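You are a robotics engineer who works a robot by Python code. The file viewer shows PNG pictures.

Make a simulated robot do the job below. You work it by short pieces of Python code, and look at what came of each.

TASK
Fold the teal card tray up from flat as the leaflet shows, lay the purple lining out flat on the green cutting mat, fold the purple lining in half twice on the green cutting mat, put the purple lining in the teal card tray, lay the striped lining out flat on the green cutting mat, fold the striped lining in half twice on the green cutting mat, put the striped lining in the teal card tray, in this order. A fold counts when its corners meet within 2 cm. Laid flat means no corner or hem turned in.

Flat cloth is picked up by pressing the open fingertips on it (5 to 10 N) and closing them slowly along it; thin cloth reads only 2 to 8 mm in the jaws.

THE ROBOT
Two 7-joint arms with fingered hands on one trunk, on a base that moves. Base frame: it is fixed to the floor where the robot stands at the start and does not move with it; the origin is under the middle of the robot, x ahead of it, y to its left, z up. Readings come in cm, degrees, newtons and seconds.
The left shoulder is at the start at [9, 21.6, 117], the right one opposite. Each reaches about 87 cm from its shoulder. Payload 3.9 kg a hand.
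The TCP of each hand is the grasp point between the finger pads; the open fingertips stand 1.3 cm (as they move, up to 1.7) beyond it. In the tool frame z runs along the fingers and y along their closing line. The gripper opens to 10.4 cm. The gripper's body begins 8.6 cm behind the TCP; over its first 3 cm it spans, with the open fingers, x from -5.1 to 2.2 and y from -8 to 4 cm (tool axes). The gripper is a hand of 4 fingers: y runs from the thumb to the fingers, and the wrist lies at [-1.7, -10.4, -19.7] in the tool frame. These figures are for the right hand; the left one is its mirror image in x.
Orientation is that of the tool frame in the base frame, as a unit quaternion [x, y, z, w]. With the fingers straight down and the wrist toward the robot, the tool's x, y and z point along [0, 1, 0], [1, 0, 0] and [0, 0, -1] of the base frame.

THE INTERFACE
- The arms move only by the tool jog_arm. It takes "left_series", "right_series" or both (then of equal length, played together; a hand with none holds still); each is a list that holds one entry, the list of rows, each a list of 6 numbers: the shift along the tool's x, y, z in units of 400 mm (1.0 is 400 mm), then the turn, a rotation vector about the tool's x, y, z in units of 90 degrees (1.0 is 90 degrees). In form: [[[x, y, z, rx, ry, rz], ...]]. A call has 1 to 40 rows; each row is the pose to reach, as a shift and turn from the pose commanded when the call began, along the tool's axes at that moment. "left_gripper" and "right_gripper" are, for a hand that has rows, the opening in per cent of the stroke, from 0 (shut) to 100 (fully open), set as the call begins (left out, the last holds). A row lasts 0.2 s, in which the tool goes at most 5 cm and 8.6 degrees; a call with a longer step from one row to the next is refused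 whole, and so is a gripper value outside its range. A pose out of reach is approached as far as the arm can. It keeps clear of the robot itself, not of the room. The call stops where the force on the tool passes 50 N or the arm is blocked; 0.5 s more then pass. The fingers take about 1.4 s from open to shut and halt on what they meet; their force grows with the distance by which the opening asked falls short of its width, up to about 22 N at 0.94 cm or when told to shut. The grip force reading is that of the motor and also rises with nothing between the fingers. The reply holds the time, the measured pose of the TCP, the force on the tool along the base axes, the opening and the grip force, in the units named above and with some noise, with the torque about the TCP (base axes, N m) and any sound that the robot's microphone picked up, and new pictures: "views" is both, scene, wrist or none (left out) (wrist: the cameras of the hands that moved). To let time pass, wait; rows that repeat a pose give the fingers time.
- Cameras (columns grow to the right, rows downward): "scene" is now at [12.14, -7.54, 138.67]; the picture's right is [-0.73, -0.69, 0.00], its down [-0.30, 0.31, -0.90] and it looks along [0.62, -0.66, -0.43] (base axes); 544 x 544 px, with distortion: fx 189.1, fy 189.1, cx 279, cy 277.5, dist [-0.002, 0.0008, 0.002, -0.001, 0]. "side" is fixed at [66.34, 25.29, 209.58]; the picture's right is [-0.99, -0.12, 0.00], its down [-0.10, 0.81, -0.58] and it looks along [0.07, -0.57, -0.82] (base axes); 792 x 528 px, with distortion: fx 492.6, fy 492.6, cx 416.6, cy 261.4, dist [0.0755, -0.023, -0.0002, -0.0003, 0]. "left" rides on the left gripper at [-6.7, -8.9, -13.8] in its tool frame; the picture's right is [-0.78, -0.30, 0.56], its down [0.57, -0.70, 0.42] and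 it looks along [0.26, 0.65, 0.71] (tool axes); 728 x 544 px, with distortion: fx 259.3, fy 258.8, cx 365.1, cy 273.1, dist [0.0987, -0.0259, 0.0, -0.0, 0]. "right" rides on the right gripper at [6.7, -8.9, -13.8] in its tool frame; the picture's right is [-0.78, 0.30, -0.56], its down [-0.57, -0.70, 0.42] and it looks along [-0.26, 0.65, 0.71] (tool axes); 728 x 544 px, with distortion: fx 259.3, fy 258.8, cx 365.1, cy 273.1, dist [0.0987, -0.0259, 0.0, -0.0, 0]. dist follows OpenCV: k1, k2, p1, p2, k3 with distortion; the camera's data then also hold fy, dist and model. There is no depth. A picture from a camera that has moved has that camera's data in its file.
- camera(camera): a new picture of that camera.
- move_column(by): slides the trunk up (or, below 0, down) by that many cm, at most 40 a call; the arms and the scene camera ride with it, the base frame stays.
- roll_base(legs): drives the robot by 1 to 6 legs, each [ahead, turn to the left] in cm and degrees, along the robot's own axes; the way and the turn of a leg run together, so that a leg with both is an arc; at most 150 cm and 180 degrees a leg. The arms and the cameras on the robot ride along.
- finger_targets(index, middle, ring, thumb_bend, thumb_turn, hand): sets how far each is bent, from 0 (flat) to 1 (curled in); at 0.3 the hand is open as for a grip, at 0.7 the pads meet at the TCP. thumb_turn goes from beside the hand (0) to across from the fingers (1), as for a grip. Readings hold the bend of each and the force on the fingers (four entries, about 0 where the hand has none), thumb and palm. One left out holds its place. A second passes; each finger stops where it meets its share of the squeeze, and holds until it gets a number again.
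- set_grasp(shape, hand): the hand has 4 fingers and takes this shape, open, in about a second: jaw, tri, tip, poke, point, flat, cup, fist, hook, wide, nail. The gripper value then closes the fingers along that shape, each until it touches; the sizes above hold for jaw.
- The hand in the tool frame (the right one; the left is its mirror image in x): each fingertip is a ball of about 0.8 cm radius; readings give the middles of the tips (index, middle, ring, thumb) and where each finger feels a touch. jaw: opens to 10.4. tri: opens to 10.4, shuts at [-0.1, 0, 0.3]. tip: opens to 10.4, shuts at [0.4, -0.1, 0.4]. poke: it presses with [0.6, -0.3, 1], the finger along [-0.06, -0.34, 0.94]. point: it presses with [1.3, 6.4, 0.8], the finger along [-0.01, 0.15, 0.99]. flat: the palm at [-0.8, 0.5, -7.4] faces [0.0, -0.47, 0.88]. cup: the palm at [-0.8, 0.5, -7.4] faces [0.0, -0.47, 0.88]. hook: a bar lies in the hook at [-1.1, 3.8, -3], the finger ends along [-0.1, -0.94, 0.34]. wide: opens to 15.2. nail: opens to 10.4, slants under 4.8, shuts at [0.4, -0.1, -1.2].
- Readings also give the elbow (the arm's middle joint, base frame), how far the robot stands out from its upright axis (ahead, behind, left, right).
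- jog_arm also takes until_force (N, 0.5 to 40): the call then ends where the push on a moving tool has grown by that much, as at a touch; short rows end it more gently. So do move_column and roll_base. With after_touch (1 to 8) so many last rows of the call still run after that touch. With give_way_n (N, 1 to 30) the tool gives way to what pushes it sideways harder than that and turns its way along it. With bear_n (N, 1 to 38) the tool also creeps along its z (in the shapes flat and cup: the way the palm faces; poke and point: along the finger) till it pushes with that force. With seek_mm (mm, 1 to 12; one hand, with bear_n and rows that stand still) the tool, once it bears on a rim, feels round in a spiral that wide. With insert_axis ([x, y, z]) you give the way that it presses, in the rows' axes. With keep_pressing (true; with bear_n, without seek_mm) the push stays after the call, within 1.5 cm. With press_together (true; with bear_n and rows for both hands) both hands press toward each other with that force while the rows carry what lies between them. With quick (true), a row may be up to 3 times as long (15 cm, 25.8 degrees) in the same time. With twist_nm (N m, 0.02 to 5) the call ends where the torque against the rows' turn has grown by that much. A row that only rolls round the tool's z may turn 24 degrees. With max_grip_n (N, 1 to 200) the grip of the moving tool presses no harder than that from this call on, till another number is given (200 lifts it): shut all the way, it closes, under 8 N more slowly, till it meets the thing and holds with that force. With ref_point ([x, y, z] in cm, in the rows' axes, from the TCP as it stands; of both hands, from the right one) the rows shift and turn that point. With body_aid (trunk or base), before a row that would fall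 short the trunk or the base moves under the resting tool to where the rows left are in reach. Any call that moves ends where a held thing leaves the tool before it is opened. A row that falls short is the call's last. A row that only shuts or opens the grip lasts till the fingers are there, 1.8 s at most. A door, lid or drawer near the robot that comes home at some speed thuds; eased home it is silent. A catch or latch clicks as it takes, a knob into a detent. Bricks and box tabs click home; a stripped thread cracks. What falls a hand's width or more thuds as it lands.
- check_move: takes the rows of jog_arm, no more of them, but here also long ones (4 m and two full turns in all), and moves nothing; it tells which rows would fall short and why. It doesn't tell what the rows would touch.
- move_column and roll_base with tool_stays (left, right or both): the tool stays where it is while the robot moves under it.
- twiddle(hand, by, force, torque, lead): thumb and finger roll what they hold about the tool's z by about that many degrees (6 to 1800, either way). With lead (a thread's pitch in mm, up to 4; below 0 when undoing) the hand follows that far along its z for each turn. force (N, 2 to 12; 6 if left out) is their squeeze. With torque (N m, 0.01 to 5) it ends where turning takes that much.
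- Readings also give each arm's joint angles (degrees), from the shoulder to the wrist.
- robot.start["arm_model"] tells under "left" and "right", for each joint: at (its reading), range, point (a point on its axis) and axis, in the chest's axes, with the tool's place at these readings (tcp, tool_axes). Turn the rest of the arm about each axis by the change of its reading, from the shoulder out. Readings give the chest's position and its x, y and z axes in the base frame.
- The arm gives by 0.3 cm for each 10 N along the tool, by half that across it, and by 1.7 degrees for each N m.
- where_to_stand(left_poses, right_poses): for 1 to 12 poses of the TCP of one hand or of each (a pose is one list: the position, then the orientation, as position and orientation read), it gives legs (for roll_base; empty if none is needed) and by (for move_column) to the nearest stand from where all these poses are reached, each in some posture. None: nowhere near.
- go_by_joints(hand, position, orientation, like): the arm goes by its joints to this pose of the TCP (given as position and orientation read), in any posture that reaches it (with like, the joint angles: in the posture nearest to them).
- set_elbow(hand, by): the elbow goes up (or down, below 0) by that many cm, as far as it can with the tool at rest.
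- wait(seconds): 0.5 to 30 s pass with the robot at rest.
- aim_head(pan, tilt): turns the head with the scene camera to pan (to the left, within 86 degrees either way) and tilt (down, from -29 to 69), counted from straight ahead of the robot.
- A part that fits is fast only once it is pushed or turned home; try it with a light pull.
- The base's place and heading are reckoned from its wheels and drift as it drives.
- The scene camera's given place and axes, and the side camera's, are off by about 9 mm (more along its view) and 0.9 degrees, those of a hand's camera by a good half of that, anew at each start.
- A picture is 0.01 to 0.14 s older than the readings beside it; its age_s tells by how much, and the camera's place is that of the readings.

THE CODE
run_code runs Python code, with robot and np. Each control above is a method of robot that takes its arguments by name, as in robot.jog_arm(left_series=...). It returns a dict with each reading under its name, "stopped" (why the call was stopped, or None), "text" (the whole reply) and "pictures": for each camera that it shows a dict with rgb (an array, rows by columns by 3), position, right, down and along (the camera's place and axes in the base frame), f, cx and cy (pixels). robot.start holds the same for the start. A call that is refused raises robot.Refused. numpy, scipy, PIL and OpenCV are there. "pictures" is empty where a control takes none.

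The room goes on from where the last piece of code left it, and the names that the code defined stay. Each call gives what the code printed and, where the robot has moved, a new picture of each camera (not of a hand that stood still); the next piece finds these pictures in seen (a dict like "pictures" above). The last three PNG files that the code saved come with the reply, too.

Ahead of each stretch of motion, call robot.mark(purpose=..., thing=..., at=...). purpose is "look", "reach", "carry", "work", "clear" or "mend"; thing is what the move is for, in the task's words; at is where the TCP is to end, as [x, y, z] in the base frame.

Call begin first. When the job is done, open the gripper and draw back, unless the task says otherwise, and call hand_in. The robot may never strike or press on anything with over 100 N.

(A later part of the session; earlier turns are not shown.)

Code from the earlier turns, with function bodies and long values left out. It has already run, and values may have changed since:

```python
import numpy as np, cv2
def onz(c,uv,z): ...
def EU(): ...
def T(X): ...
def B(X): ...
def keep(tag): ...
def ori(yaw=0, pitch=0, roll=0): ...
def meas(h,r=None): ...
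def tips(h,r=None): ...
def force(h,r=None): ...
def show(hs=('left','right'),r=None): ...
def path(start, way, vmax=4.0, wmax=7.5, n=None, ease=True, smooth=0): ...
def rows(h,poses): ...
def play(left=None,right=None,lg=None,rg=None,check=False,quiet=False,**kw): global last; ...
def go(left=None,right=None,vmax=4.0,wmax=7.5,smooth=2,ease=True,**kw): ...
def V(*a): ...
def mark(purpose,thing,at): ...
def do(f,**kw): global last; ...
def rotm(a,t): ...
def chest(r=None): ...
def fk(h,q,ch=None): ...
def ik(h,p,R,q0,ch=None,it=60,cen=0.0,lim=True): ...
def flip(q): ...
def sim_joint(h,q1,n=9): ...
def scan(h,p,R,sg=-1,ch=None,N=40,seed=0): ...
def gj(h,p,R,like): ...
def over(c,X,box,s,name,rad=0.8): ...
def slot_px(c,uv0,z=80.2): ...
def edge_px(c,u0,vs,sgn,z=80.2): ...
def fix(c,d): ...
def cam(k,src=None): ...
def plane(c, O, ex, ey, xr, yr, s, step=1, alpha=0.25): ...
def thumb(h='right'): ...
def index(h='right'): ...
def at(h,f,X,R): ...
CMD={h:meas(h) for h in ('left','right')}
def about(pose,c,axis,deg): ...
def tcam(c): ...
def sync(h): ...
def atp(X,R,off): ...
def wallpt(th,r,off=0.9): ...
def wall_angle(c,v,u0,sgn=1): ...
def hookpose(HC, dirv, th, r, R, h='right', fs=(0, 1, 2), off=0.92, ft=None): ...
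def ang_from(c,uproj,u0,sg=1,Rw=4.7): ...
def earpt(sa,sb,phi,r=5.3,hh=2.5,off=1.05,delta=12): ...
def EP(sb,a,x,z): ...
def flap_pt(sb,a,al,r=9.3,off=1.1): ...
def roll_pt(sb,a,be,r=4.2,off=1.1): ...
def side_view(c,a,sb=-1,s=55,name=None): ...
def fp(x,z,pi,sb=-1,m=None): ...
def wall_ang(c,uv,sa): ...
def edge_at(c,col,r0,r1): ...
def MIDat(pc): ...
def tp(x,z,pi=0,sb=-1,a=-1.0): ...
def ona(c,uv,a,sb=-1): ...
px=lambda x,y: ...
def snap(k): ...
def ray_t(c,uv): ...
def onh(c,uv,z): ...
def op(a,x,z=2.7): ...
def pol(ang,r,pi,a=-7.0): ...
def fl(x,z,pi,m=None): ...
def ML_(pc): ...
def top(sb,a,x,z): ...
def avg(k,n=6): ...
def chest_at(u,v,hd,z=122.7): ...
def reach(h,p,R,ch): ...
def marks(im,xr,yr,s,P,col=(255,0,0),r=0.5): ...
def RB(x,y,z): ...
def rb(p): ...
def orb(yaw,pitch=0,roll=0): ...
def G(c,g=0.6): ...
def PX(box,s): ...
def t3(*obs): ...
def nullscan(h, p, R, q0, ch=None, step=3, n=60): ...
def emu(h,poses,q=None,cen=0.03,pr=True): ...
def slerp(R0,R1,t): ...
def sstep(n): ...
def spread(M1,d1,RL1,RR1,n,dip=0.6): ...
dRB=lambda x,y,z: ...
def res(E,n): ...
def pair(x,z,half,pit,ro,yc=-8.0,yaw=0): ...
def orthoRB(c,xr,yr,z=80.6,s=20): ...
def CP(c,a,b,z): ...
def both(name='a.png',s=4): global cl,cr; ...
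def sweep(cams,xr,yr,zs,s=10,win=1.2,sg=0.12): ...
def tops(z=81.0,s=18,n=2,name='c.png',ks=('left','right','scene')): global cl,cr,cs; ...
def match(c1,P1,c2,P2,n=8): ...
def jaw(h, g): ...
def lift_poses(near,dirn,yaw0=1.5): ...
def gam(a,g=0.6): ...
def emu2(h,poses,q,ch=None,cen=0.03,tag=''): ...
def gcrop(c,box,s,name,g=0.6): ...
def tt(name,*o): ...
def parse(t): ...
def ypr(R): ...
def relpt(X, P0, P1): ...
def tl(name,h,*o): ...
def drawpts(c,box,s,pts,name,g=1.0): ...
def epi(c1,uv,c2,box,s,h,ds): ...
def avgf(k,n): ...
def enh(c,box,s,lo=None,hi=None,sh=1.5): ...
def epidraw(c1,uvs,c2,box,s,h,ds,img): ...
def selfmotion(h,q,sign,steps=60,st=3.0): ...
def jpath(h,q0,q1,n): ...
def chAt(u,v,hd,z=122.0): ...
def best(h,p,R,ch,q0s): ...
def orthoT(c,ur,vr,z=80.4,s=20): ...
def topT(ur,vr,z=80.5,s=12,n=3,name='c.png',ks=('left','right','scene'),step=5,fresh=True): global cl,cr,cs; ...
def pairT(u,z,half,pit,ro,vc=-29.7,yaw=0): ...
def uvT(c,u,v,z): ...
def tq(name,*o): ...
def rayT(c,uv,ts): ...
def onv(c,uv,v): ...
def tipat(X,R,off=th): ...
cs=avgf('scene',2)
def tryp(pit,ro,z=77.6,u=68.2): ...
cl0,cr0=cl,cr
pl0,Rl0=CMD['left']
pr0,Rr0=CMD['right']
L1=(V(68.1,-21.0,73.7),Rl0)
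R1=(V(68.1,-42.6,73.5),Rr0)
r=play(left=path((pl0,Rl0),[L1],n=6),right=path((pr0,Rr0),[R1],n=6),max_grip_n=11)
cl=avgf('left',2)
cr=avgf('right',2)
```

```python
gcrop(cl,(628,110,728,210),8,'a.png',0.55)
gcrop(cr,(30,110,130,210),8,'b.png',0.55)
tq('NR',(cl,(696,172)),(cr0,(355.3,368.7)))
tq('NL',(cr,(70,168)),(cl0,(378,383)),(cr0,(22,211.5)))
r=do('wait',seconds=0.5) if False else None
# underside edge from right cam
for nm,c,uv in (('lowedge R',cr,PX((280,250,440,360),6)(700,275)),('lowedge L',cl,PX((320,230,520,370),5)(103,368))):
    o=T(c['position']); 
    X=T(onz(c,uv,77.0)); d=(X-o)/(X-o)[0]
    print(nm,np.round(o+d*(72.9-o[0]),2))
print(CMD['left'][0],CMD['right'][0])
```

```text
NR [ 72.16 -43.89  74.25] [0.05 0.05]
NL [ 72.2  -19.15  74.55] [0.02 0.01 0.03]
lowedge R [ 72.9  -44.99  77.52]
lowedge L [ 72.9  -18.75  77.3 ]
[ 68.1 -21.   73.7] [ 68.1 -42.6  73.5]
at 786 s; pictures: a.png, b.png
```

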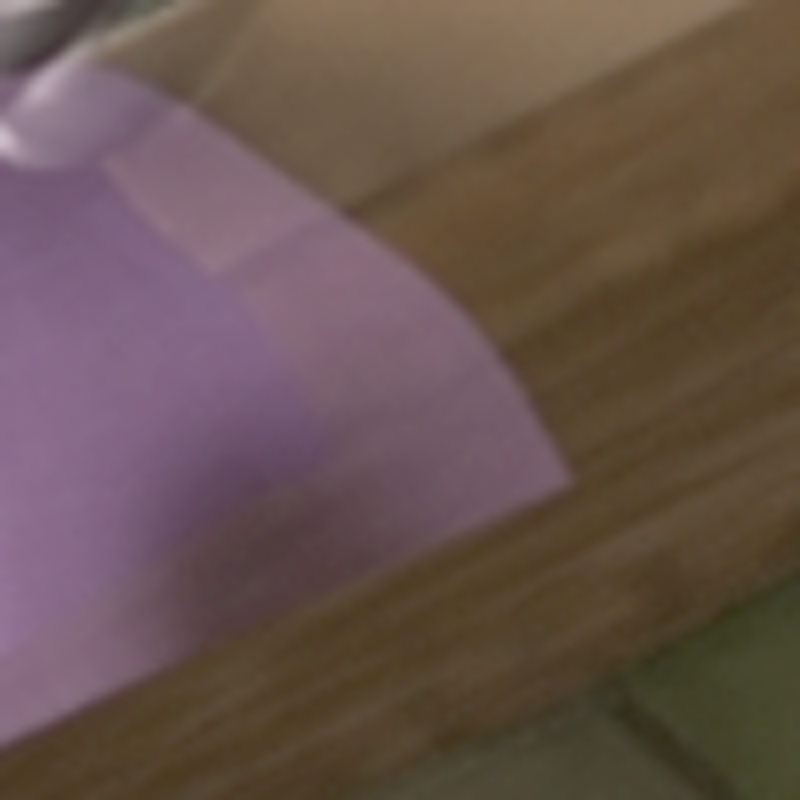

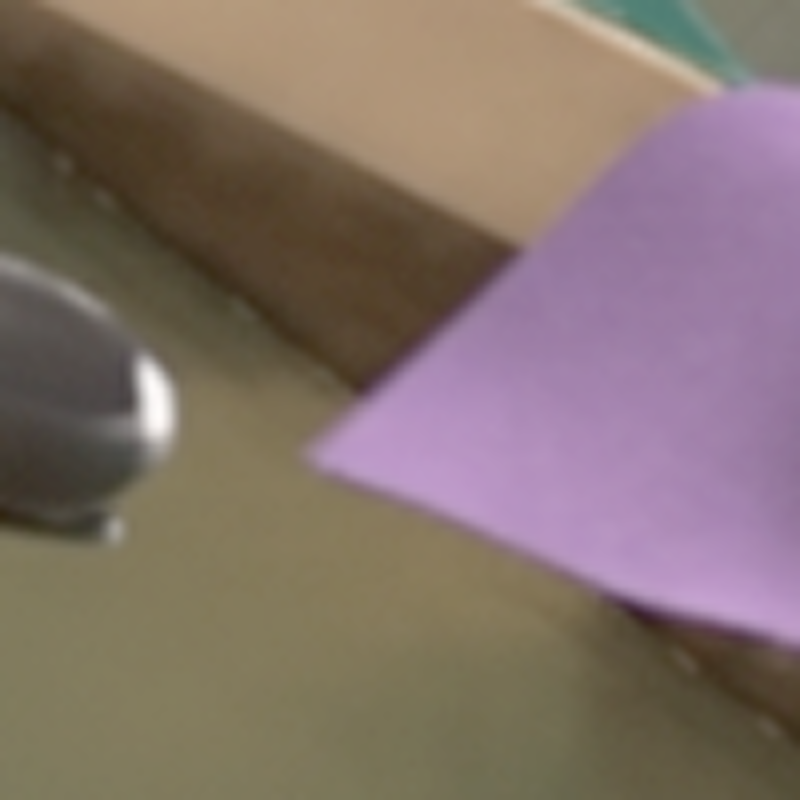

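```python
cl=avgf('left',2); cr=avgf('right',2)
gcrop(cl,(578,70,728,220),6,'a.png',0.55)
gcrop(cr,(300,220,450,370),6,'b.png',0.55)
c=robot.camera(camera='left')
print([k for k in c.keys()][:40])
show(r=c) if 'left_position' in c else None
```

```text
['stopped', 'text', 'taken', 'pictures']
at 786 s; pictures: a.png, b.png
```

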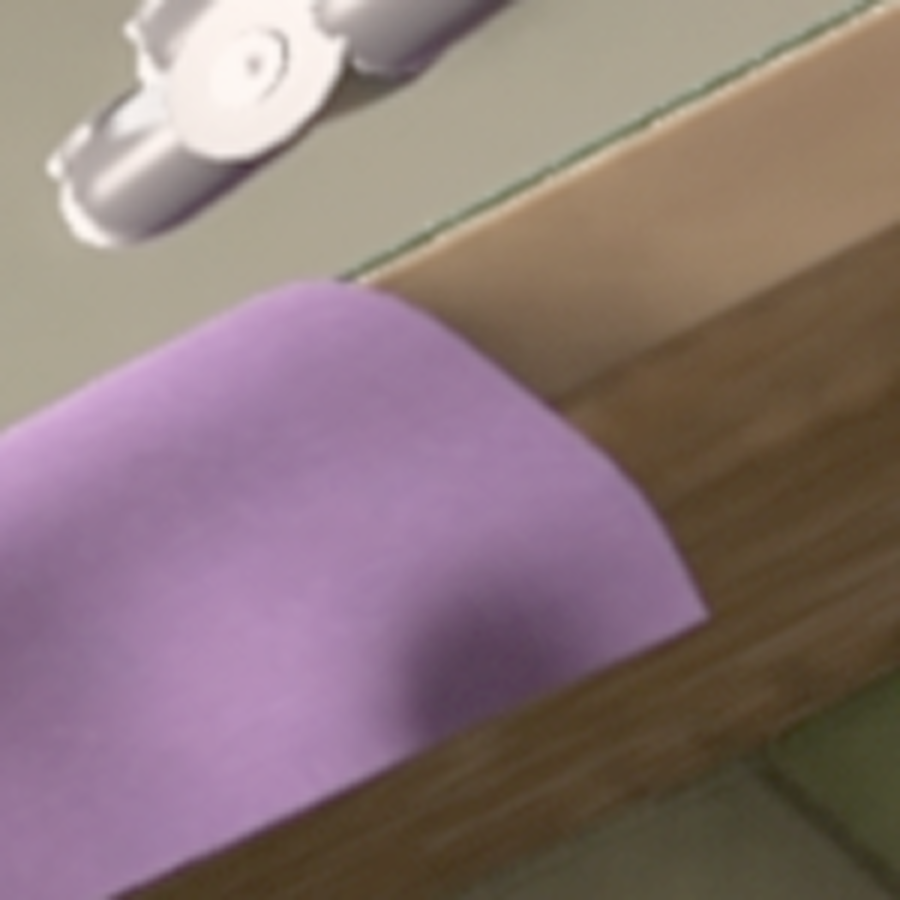

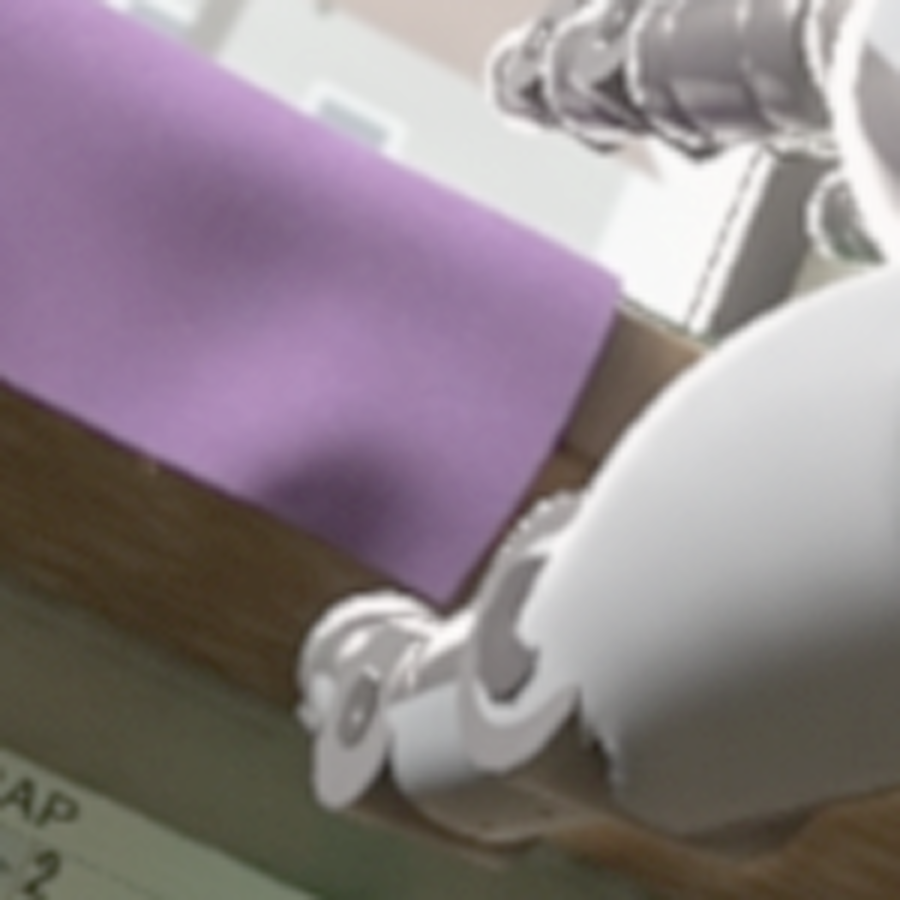

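```python
import re,ast
def tipsnow():
    r=robot.check_move(left_series=[[[0,0,0,0,0,0]]],right_series=[[[0,0,0,0,0,0]]])
    out={}
    for h in ('left','right'):
        m=re.search(h+r' fingertips at the last pose.*?: (\[\[.*?\]\])',r['text'])
        out[h]=np.array([T(np.array(x)) for x in ast.literal_eval(m.group(1))])
    return out
tn=tipsnow(); print(tn)
P=PX((578,70,728,220),6)
for nm,uv in (('tip',P(110,195)),('dip',P(252,68)),('pip',(672,41))):
    o=T(cl['position']); X=T(onz(cl,uv,82.0)); d=X-o
    print(nm,[np.round(o+d*((v-o[1])/d[1]),1).tolist() for v in (-41,-41.7,-42.4)])
```

```text
{'left': array([[ 69.71, -22.01,  81.9 ],
       [ 70.77, -19.54,  83.1 ],
       [ 70.66, -16.77,  82.4 ],
       [ 67.95, -21.  ,  73.2 ]]), 'right': array([[ 69.73, -41.46,  80.9 ],
       [ 70.63, -44.09,  82.8 ],
       [ 70.47, -46.84,  82.  ],
       [ 67.71, -42.63,  72.2 ]])}
tip [[70.1, -41.0, 81.0], [70.8, -41.7, 81.4], [71.5, -42.4, 81.8]]
dip [[68.3, -41.0, 80.5], [69.0, -41.7, 80.9], [69.6, -42.4, 81.3]]
pip [[65.5, -41.0, 79.5], [66.1, -41.7, 79.8], [66.6, -42.4, 80.2]]
at 786 s; pictures: scene, side
```

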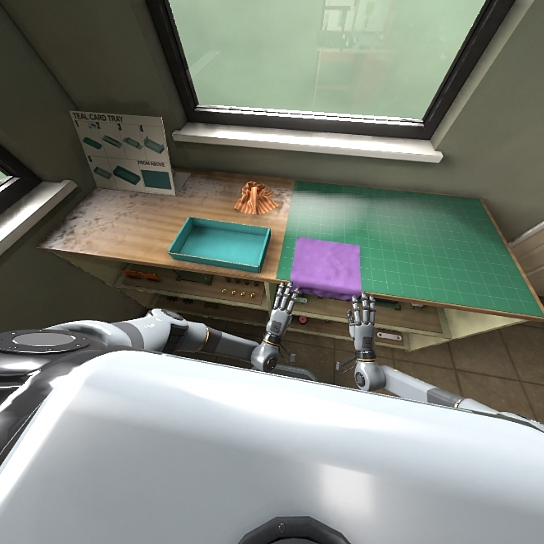

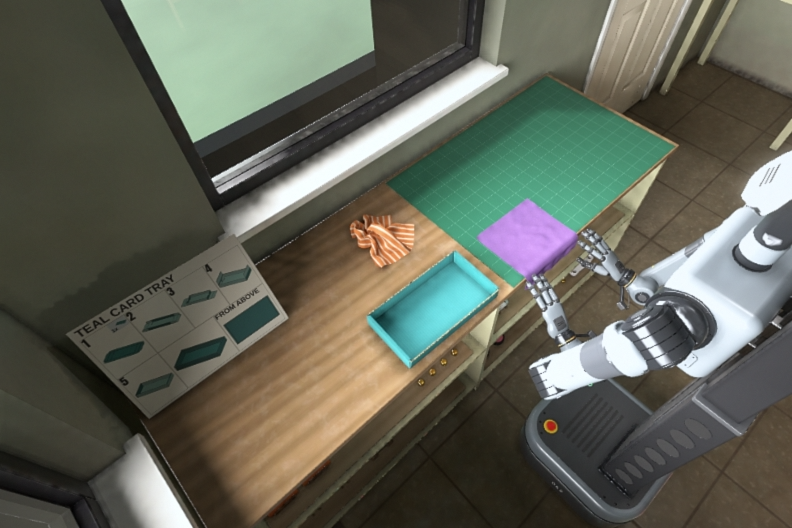

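```python
print(robot.start['arm_model']['left']['range'],robot.start['arm_model']['right']['range'])
TH=V(0,-0.3,0.1)
def scoop(pit,ro,roR=None,yl=0,yr=0):
    RL=ori(yl,pit,-ro); RR=ori(yr,pit,roR if roR is not None else ro)
    WL=[tipat(V(70.5,-21.0,73.2),RL,TH),tipat(V(73.6,-21.0,73.3),RL,TH)]
    WR=[tipat(V(70.5,-42.1,73.0),RR,TH),tipat(V(73.6,-42.1,73.1),RR,TH)]
    return path(CMD['left'],WL,n=6),path(CMD['right'],WR,n=6)
for a in ((80,14),(84,14),(80,22),(80,6)):
    PL,PR=scoop(*a)
    print(a); r=play(left=PL,right=PR,check=True,quiet=True); print(r['text'].split('\nleft fingertips')[0][:600])
```

```text
[[-66.0, 170.0], [-23.0, 147.0], [-147.0, 147.0], [2.0, 144.0], [-164.0, 164.0], [-115.0, 115.0], [-172.0, 172.0]] [[-66.0, 170.0], [-23.0, 147.0], [-147.0, 147.0], [2.0, 144.0], [-164.0, 164.0], [-115.0, 115.0], [-172.0, 172.0]]
(80, 14)
right hand would fall short: row 4, 5, 6 (row 4: joint 7 at its end (1 is at the shoulder); short by 1.2 cm and 2.0 degrees; another posture of the arm reaches the last pose; with body_aid the robot looks for a place from which the rows are in reach)
left fingertips at the last pose, as now bent (base frame): [[42.1, -64.2, 81.9], [44.4, -62.8, 83.3], [46.2, -60.7, 82.6], [42.7, -63.4, 73.0]]
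right fingertips at the last pose, as now bent (base frame): [[30.0, -78.8, 80.9], [28.7, -81.2, 83.0], [27.0, -83.3, 82.2], [29.0, -79.5, 72.0]]
right hand would fall short: row 4, 5, 6 (row 4: joint 7 at its end (1 is at the shoulder); short by 1.2 cm and 2.0 degrees; another posture of the arm reaches the last pose; with body_aid the robot looks for a place from which the rows are in reach)
(84, 14)
right hand would fall short: row 4, 5, 6 (row 4: joint 7 at its end (1 is at the shoulder); short by 1.0 cm and 5.0 degrees; another posture of the arm reaches the last pose; with body_aid the robot looks for a place from which the rows are in reach)
left fingertips at the last pose, as now bent (base frame): [[41.7, -63.8, 81.9], [43.8, -62.3, 83.4], [45.7, -60.3, 82.7], [42.8, -63.4, 73.0]]
right fingertips at the last pose, as now bent (base frame): [[29.6, -78.4, 80.9], [28.2, -80.7, 83.0], [26.5, -82.8, 82.2], [29.1, -79.5, 72.0]]
right hand would fall short: row 4, 5, 6 (row 4: joint 7 at its end (1 is at the shoulder); short by 1.0 cm and 5.0 degrees; another posture of the arm reaches the last pose; with body_aid the robot looks for a place from which the rows are in reach)
(80, 22)
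right hand would fall short: row 3, 4, 5, 6 (row 3: joint 7 at its end (1 is at the shoulder); short by 0.9 cm and 5.0 degrees; another posture of the arm reaches the last pose; with body_aid the robot looks for a place from which the rows are in reach)
left fingertips at the last pose, as now bent (base frame): [[42.2, -63.9, 82.0], [44.6, -62.8, 83.3], [46.7, -61.0, 82.5], [42.7, -63.4, 73.0]]
right fingertips at the last pose, as now bent (base frame): [[29.8, -78.8, 81.0], [28.8, -81.4, 82.9], [27.3, -83.7, 82.0], [29.0, -79.4, 72.0]]
right hand would fall short: row 3, 4, 5, 6 (row 3: joint 7 at its end (1 is at the shoulder); short by 0.9 cm and 5.0 degrees; another posture of the arm reaches the last pose; with body_aid the robot looks for a place from which the rows are in reach)
(80, 6)
every row is in reach
left fingertips at the last pose, as now bent (base frame): [[42.1, -64.5, 81.9], [44.2, -62.8, 83.4], [45.7, -60.5, 82.7], [42.8, -63.4, 73.0]]
right fingertips at the last pose, as now bent (base frame): [[30.3, -78.8, 80.9], [28.7, -80.9, 83.0], [26.6, -82.8, 82.3], [29.1, -79.5, 72.0]]
every row is in reach
at 786 s; pictures: scene, side
```

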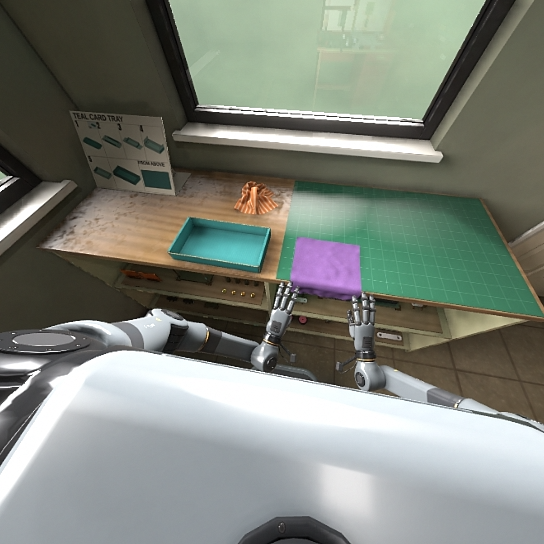

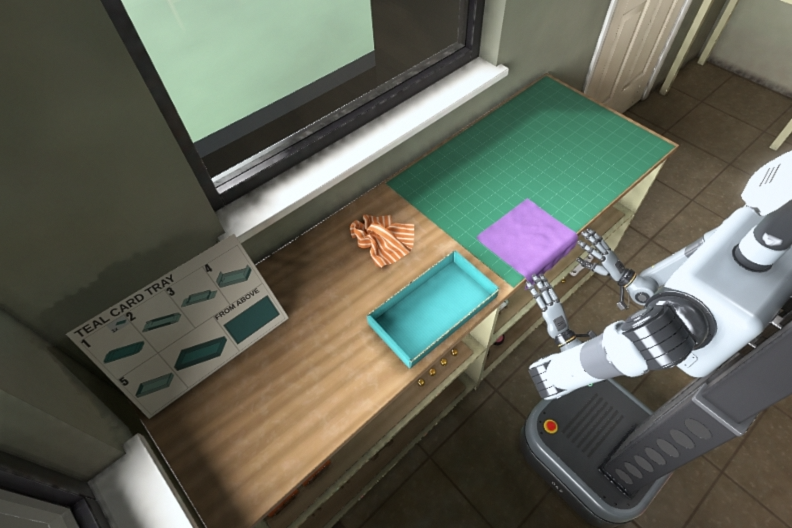

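```python
oL=V(0.0,0,0.3); oR=V(0.3,0.1,1.0)
def arc(v,off,sg,ro0,dz):
    pts=[(70.6,73.1,78),(73.6,73.3,83),(72.9,74.2,83),(71.9,75.2,82),(70.5,76.5,79),(69.1,78.3,75),(68.3,80.0,70)]
    W=[]
    for i,(u,z,p) in enumerate(pts):
        ro=ro0 if i<4 else ro0+(10-ro0)*(i-3)/3
        W.append(tipat(V(u+(0.0 if i<3 else dz*(i-2)/4),v,z+(dz if i<5 else 0))+off,ori(0,p,sg*ro),TH))
    return W
WL=arc(-20.9,oL,-1,10,0.0); WR=arc(-42.2,oR,1,2,-0.25)
def seg(h,W):
    a=path(CMD[h],W[:2],n=7,smooth=1)+[W[1]]
    b=path(W[1],W[2:],n=11,smooth=1)
    return a+b
PL=seg('left',WL); PR=seg('right',WR)
r=play(left=PL,right=PR,check=True,quiet=True)
if 'every row' in r['text']:
    mark('work','purple lining',WL[-1][0])
    r=play(left=PL,right=PR,until_force=8)
    print(tips('left'),tips('right'))
    cl=snap('left');cr=snap('right');cl=avgf('left',2); cr=avgf('right',2)
    gcrop(cl,(560,60,728,230),6,'a.png',0.55)
    gcrop(cr,(0,70,170,240),6,'b.png',0.55)
```

```text
every row is in reach
left fingertips at the last pose, as now bent (base frame): [[39.4, -61.9, 88.8], [41.7, -60.5, 90.1], [43.2, -58.2, 89.5], [38.8, -60.0, 80.1]]
right fingertips at the last pose, as now bent (base frame): [[27.3, -76.4, 88.7], [26.1, -78.8, 90.7], [24.1, -80.7, 89.9], [25.0, -76.1, 80.0]]
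t 792.4 stopped None ["left joints allow a turn about the tool's z of: [230.0, -50.0]", "right joints allow a turn about the tool's z of: [30.0, -190.0]", 'stops so far: 3, the hardest at 71 N']
  left p [ 68.54 -20.71  80.47] ypr [-1.  69.4 -8.9] F [-0.3  0.4 -0.2] open 8.28 grip 0.0 ff [0.0, 0.0, 0.1, 0.0, 0.0, 0.0] elb [48. 11. 99.] q [  27   30 -102   80  -81  -96  137]
  right p [ 68.21 -42.23  80.84] ypr [-0.1 69.6 10.4] F [-0.7 -0.3  0.7] open 8.73 grip 0.1 ff [0.1, 0.1, 0.1, 0.0, 0.0, 0.0] elb [ 36. -67. 103.] q [   1   56  -70   88 -106  -79  158]
[[ 69.79 -21.97  89.62]
 [ 71.04 -19.42  90.07]
 [ 70.75 -16.73  89.46]
 [ 68.5  -20.98  80.08]] [[ 69.19 -41.    90.39]
 [ 70.62 -43.59  90.52]
 [ 70.28 -46.34  89.9 ]
 [ 68.14 -42.19  80.29]]
at 795 s; pictures: scene, right, left, side, a.png, b.png
```

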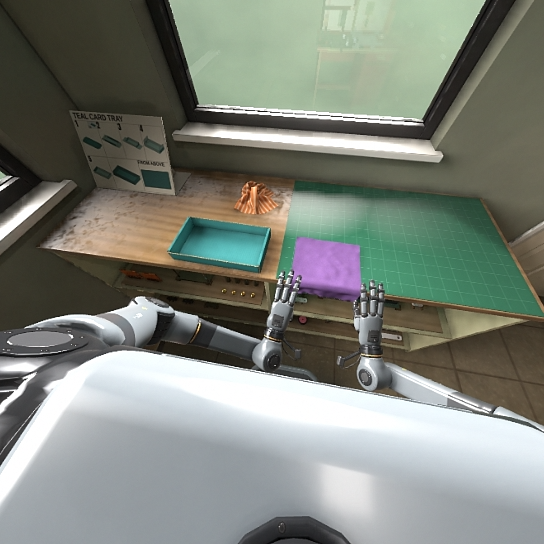

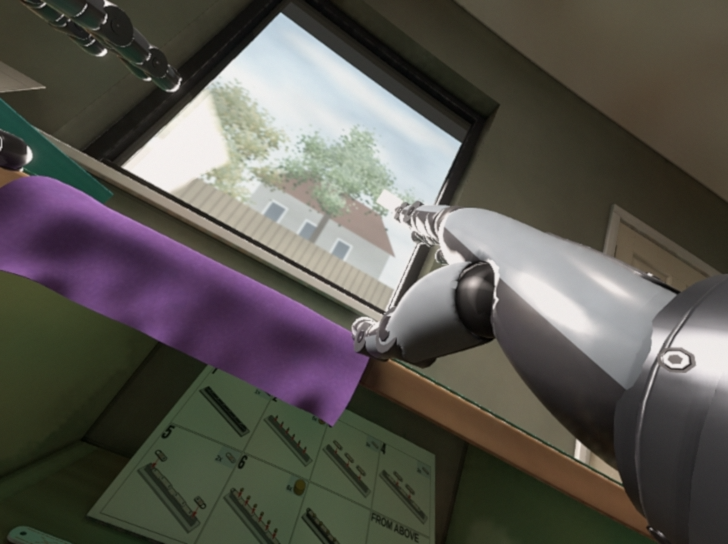

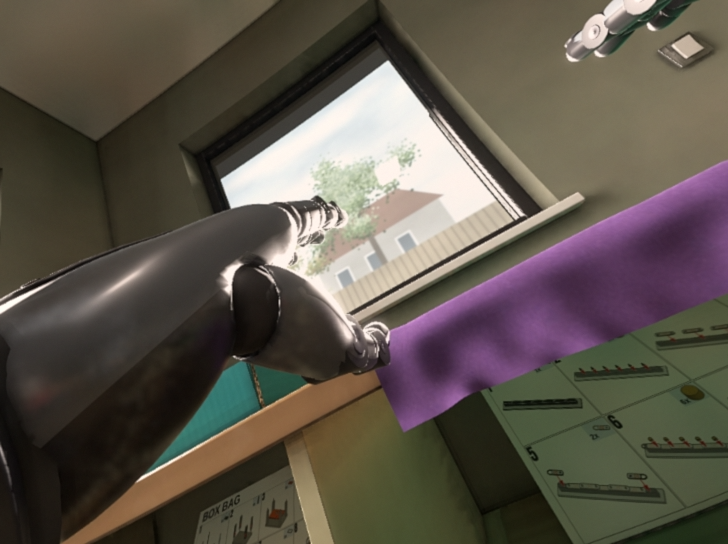

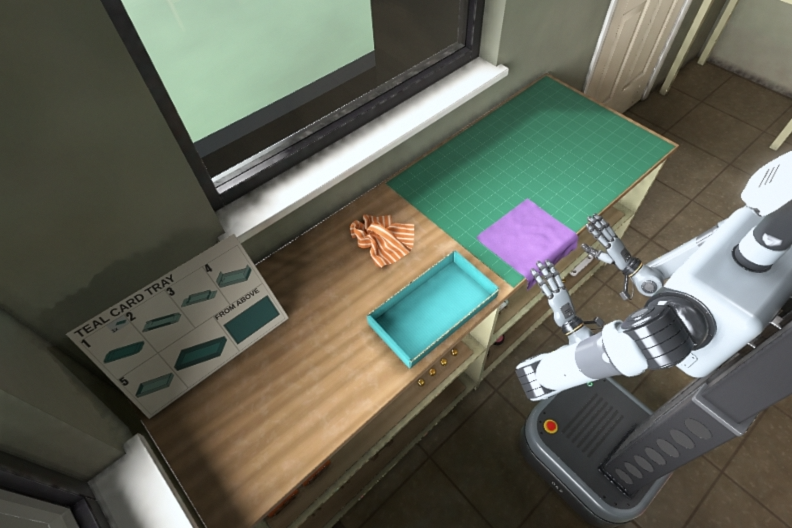

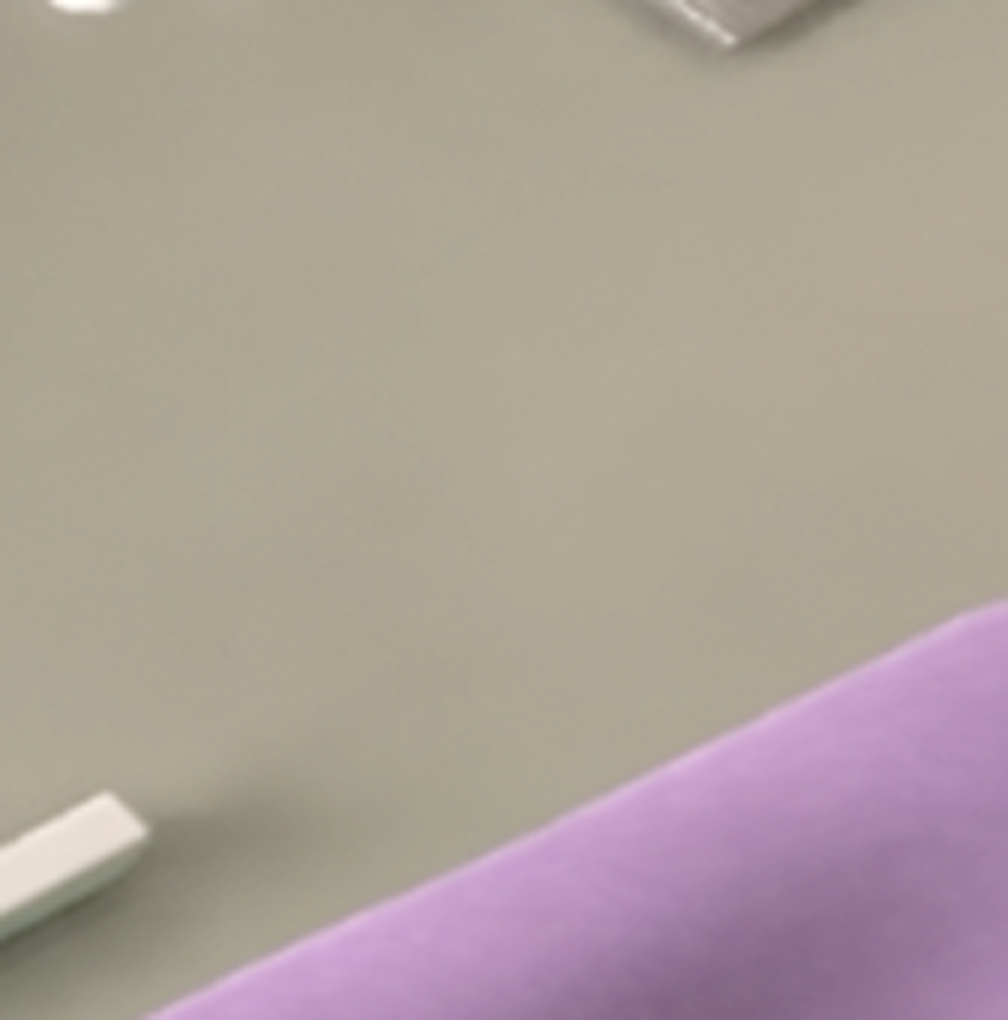

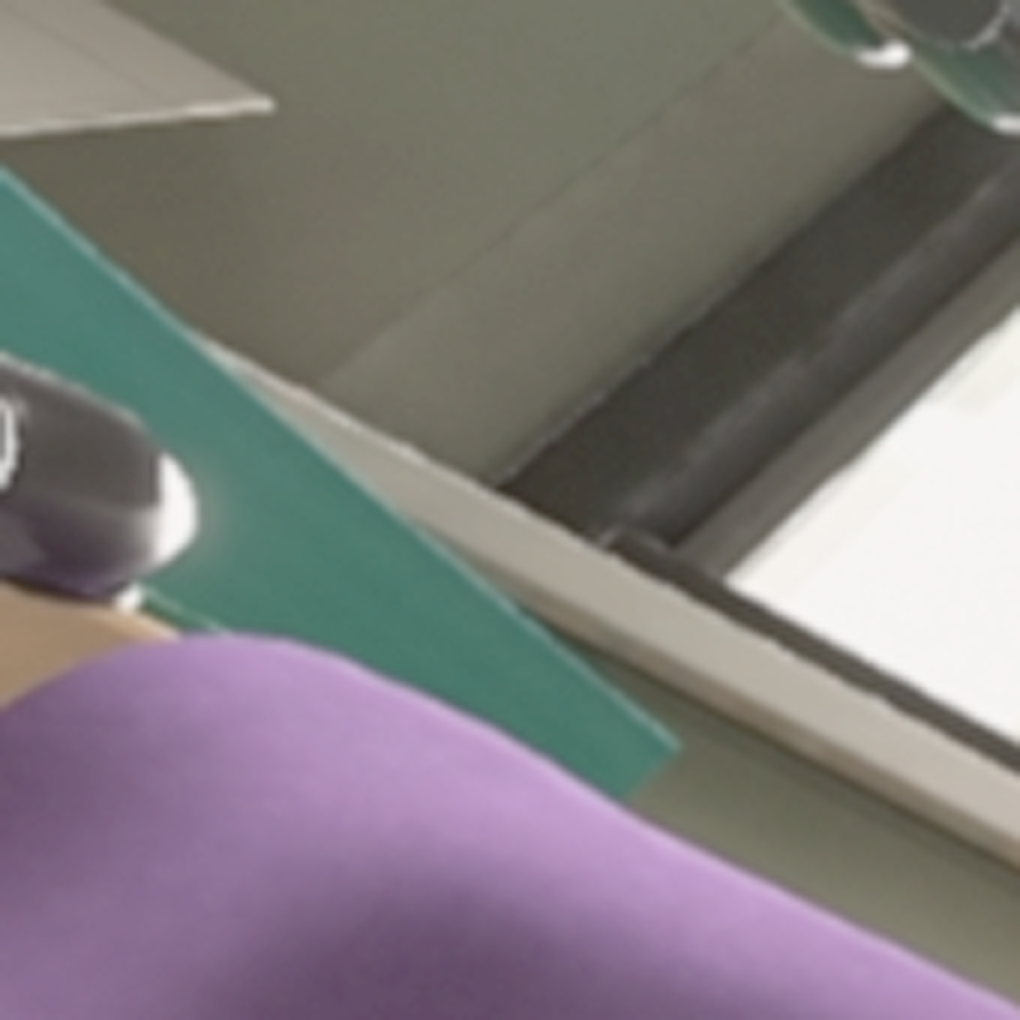

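```python
RL=ori(0,26,-9); RR=ori(0,26,9)
A1=tipat(V(89.8,-22.6,81.45),RL,TH); B1=tipat(V(89.5,-41.6,81.45),RR,TH)
mark('mend','purple lining',A1[0])
WL=[(V(69.5,-21,85),ori(0,60,-9)),(V(76,-21.6,87.5),ori(0,45,-9)),(V(87,-22.5,85.5),ori(0,29,-9)),(A1[0]+V(0,0,1.5),RL),A1]
WR=[(V(69.5,-42.2,85),ori(0,60,9)),(V(76,-42,87.5),ori(0,45,9)),(V(87,-41.7,85.5),ori(0,29,9)),(B1[0]+V(0,0,1.5),RR),B1]
r=go(left=WL,right=WR,vmax=3.8,smooth=1)
print(tips('left')[3],tips('right')[3])
topT((60,105),(-55,-5),z=80.5,s=10,name='c.png')
```

```text
t 797.6 stopped None ["left joints allow a turn about the tool's z of: [360.0, -130.0]", "right joints allow a turn about the tool's z of: [180.0, -330.0]", 'stops so far: 3, the hardest at 71 N']
  left p [ 90.04 -22.43  81.37] ypr [ 0.1 25.7 -8.7] F [ 0.  -0.5  1.6] open 8.13 grip 0.1 ff [0.1, 0.1, 0.0, 0.0, 0.1, 0.0] elb [ 57.  11. 106.] q [ 46  34 -84  85 -20 -53 113]
  right p [ 89.68 -41.9   81.21] ypr [ 0.1 25.8  9.1] F [-0.8  0.2  2.6] open 8.34 grip 0.1 ff [0.1, 0.0, 0.0, 0.0, 0.0, 0.1] elb [ 47. -66. 108.] q [ 27  57 -66  92 -32 -31 115]
[ 89.75 -22.61  81.23] [ 89.52 -41.64  81.09]
at 798 s; pictures: scene, right, left, side, c.png
```

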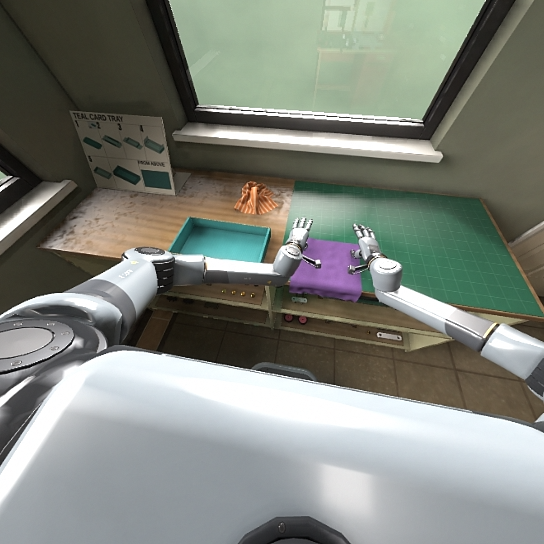

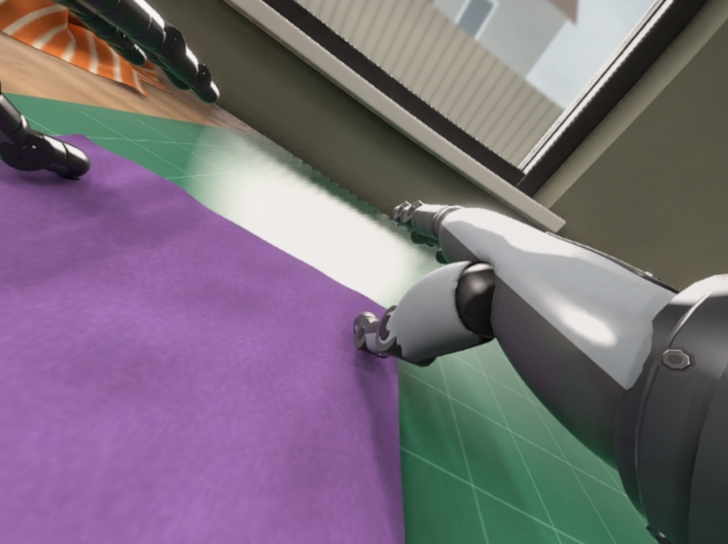

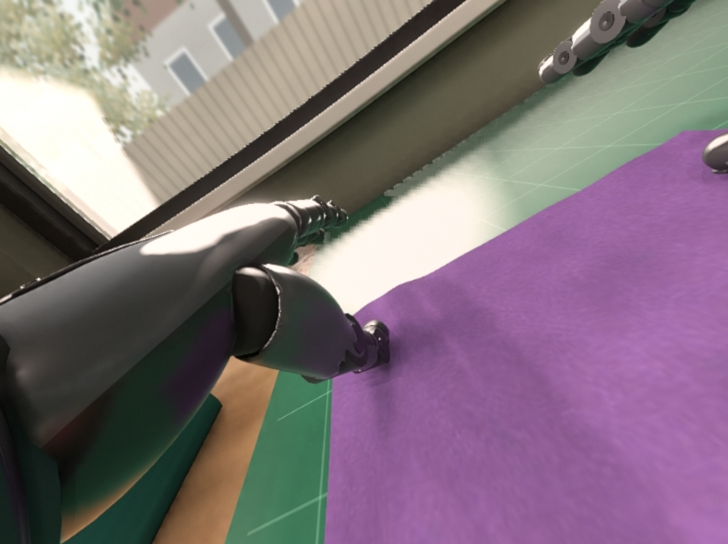

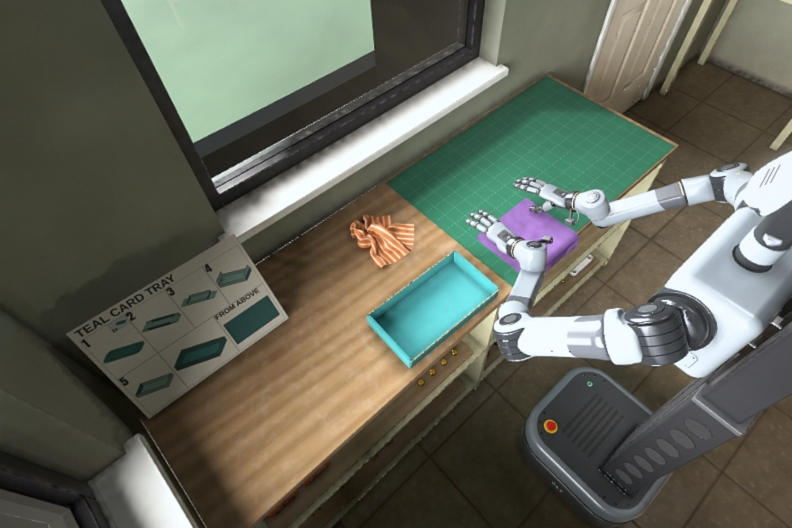

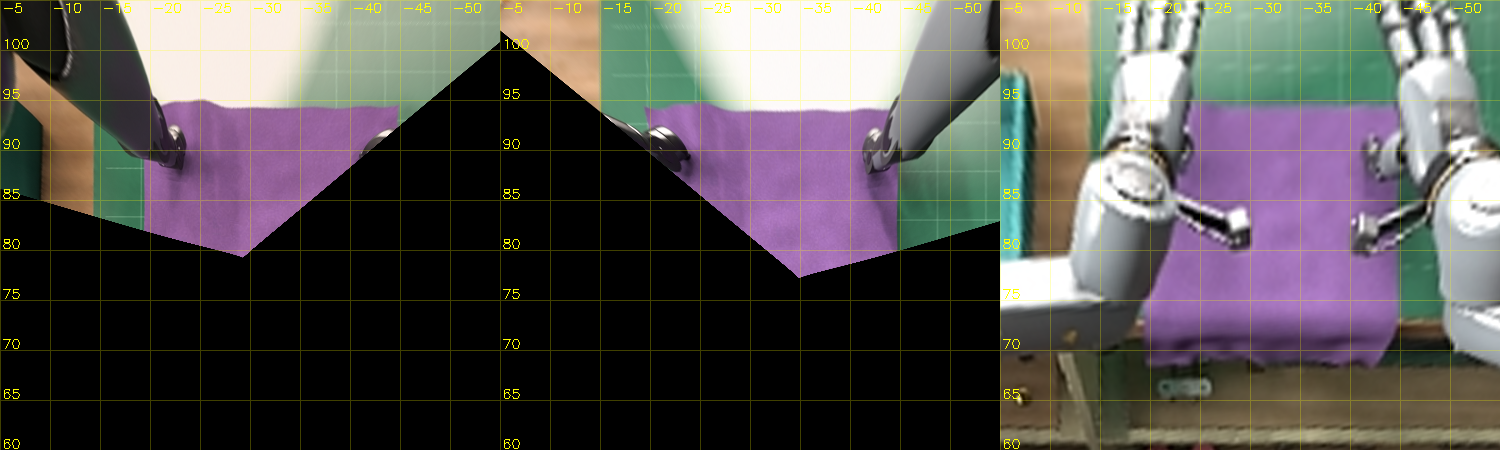

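```python
pl0,Rl0=CMD['left']; pr0,Rr0=CMD['right']
L1=(pl0+V(4.45,0.1,0),Rl0); R1=(pr0+V(4.35,-0.1,0),Rr0)
mark('work','purple lining',R1[0])
PL=[(pl0,Rl0)]*2+path((pl0,Rl0),[L1],n=7)+[L1]
PR=[(pr0,Rr0)]*2+path((pr0,Rr0),[R1],n=7)+[R1]
r=play(left=PL,right=PR,bear_n=4.5)
print(tips('left')[3],tips('right')[3])
topT((60,105),(-55,-5),z=80.5,s=10,name='c.png')
cd=avgf('side',3); gcrop(cd,(490,200,590,300),9,'b.png',0.8)
gcrop(cs,(275,250,375,310),10,'a.png',0.8)
```

```text
t 800.0 stopped None ["left joints allow a turn about the tool's z of: [130.0, -110.0]", "right joints allow a turn about the tool's z of: [160.0, -330.0]", 'stops so far: 3, the hardest at 71 N']
  left p [ 94.55 -22.53  81.23] ypr [ 0.  25.5 -8.6] F [-0.6  0.7  1.3] open 8.05 grip 0.1 ff [0.0, 0.0, 0.0, 0.0, 0.0, 0.1] elb [ 58.   9. 106.] q [ 49  30 -83  75 -18 -47 113]
  right p [ 93.91 -42.06  81.13] ypr [-0.1 25.6  9.1] F [-0.6  0.7  2.5] open 8.39 grip 0.1 ff [0.0, 0.0, 0.0, 0.2, 0.0, 0.0] elb [ 50. -64. 107.] q [ 32  52 -65  82 -29 -27 112]
[ 94.27 -22.73  81.2 ] [ 93.64 -41.89  81.17]
at 800 s; pictures: scene, right, left, side, c.png, b.png, a.png
```

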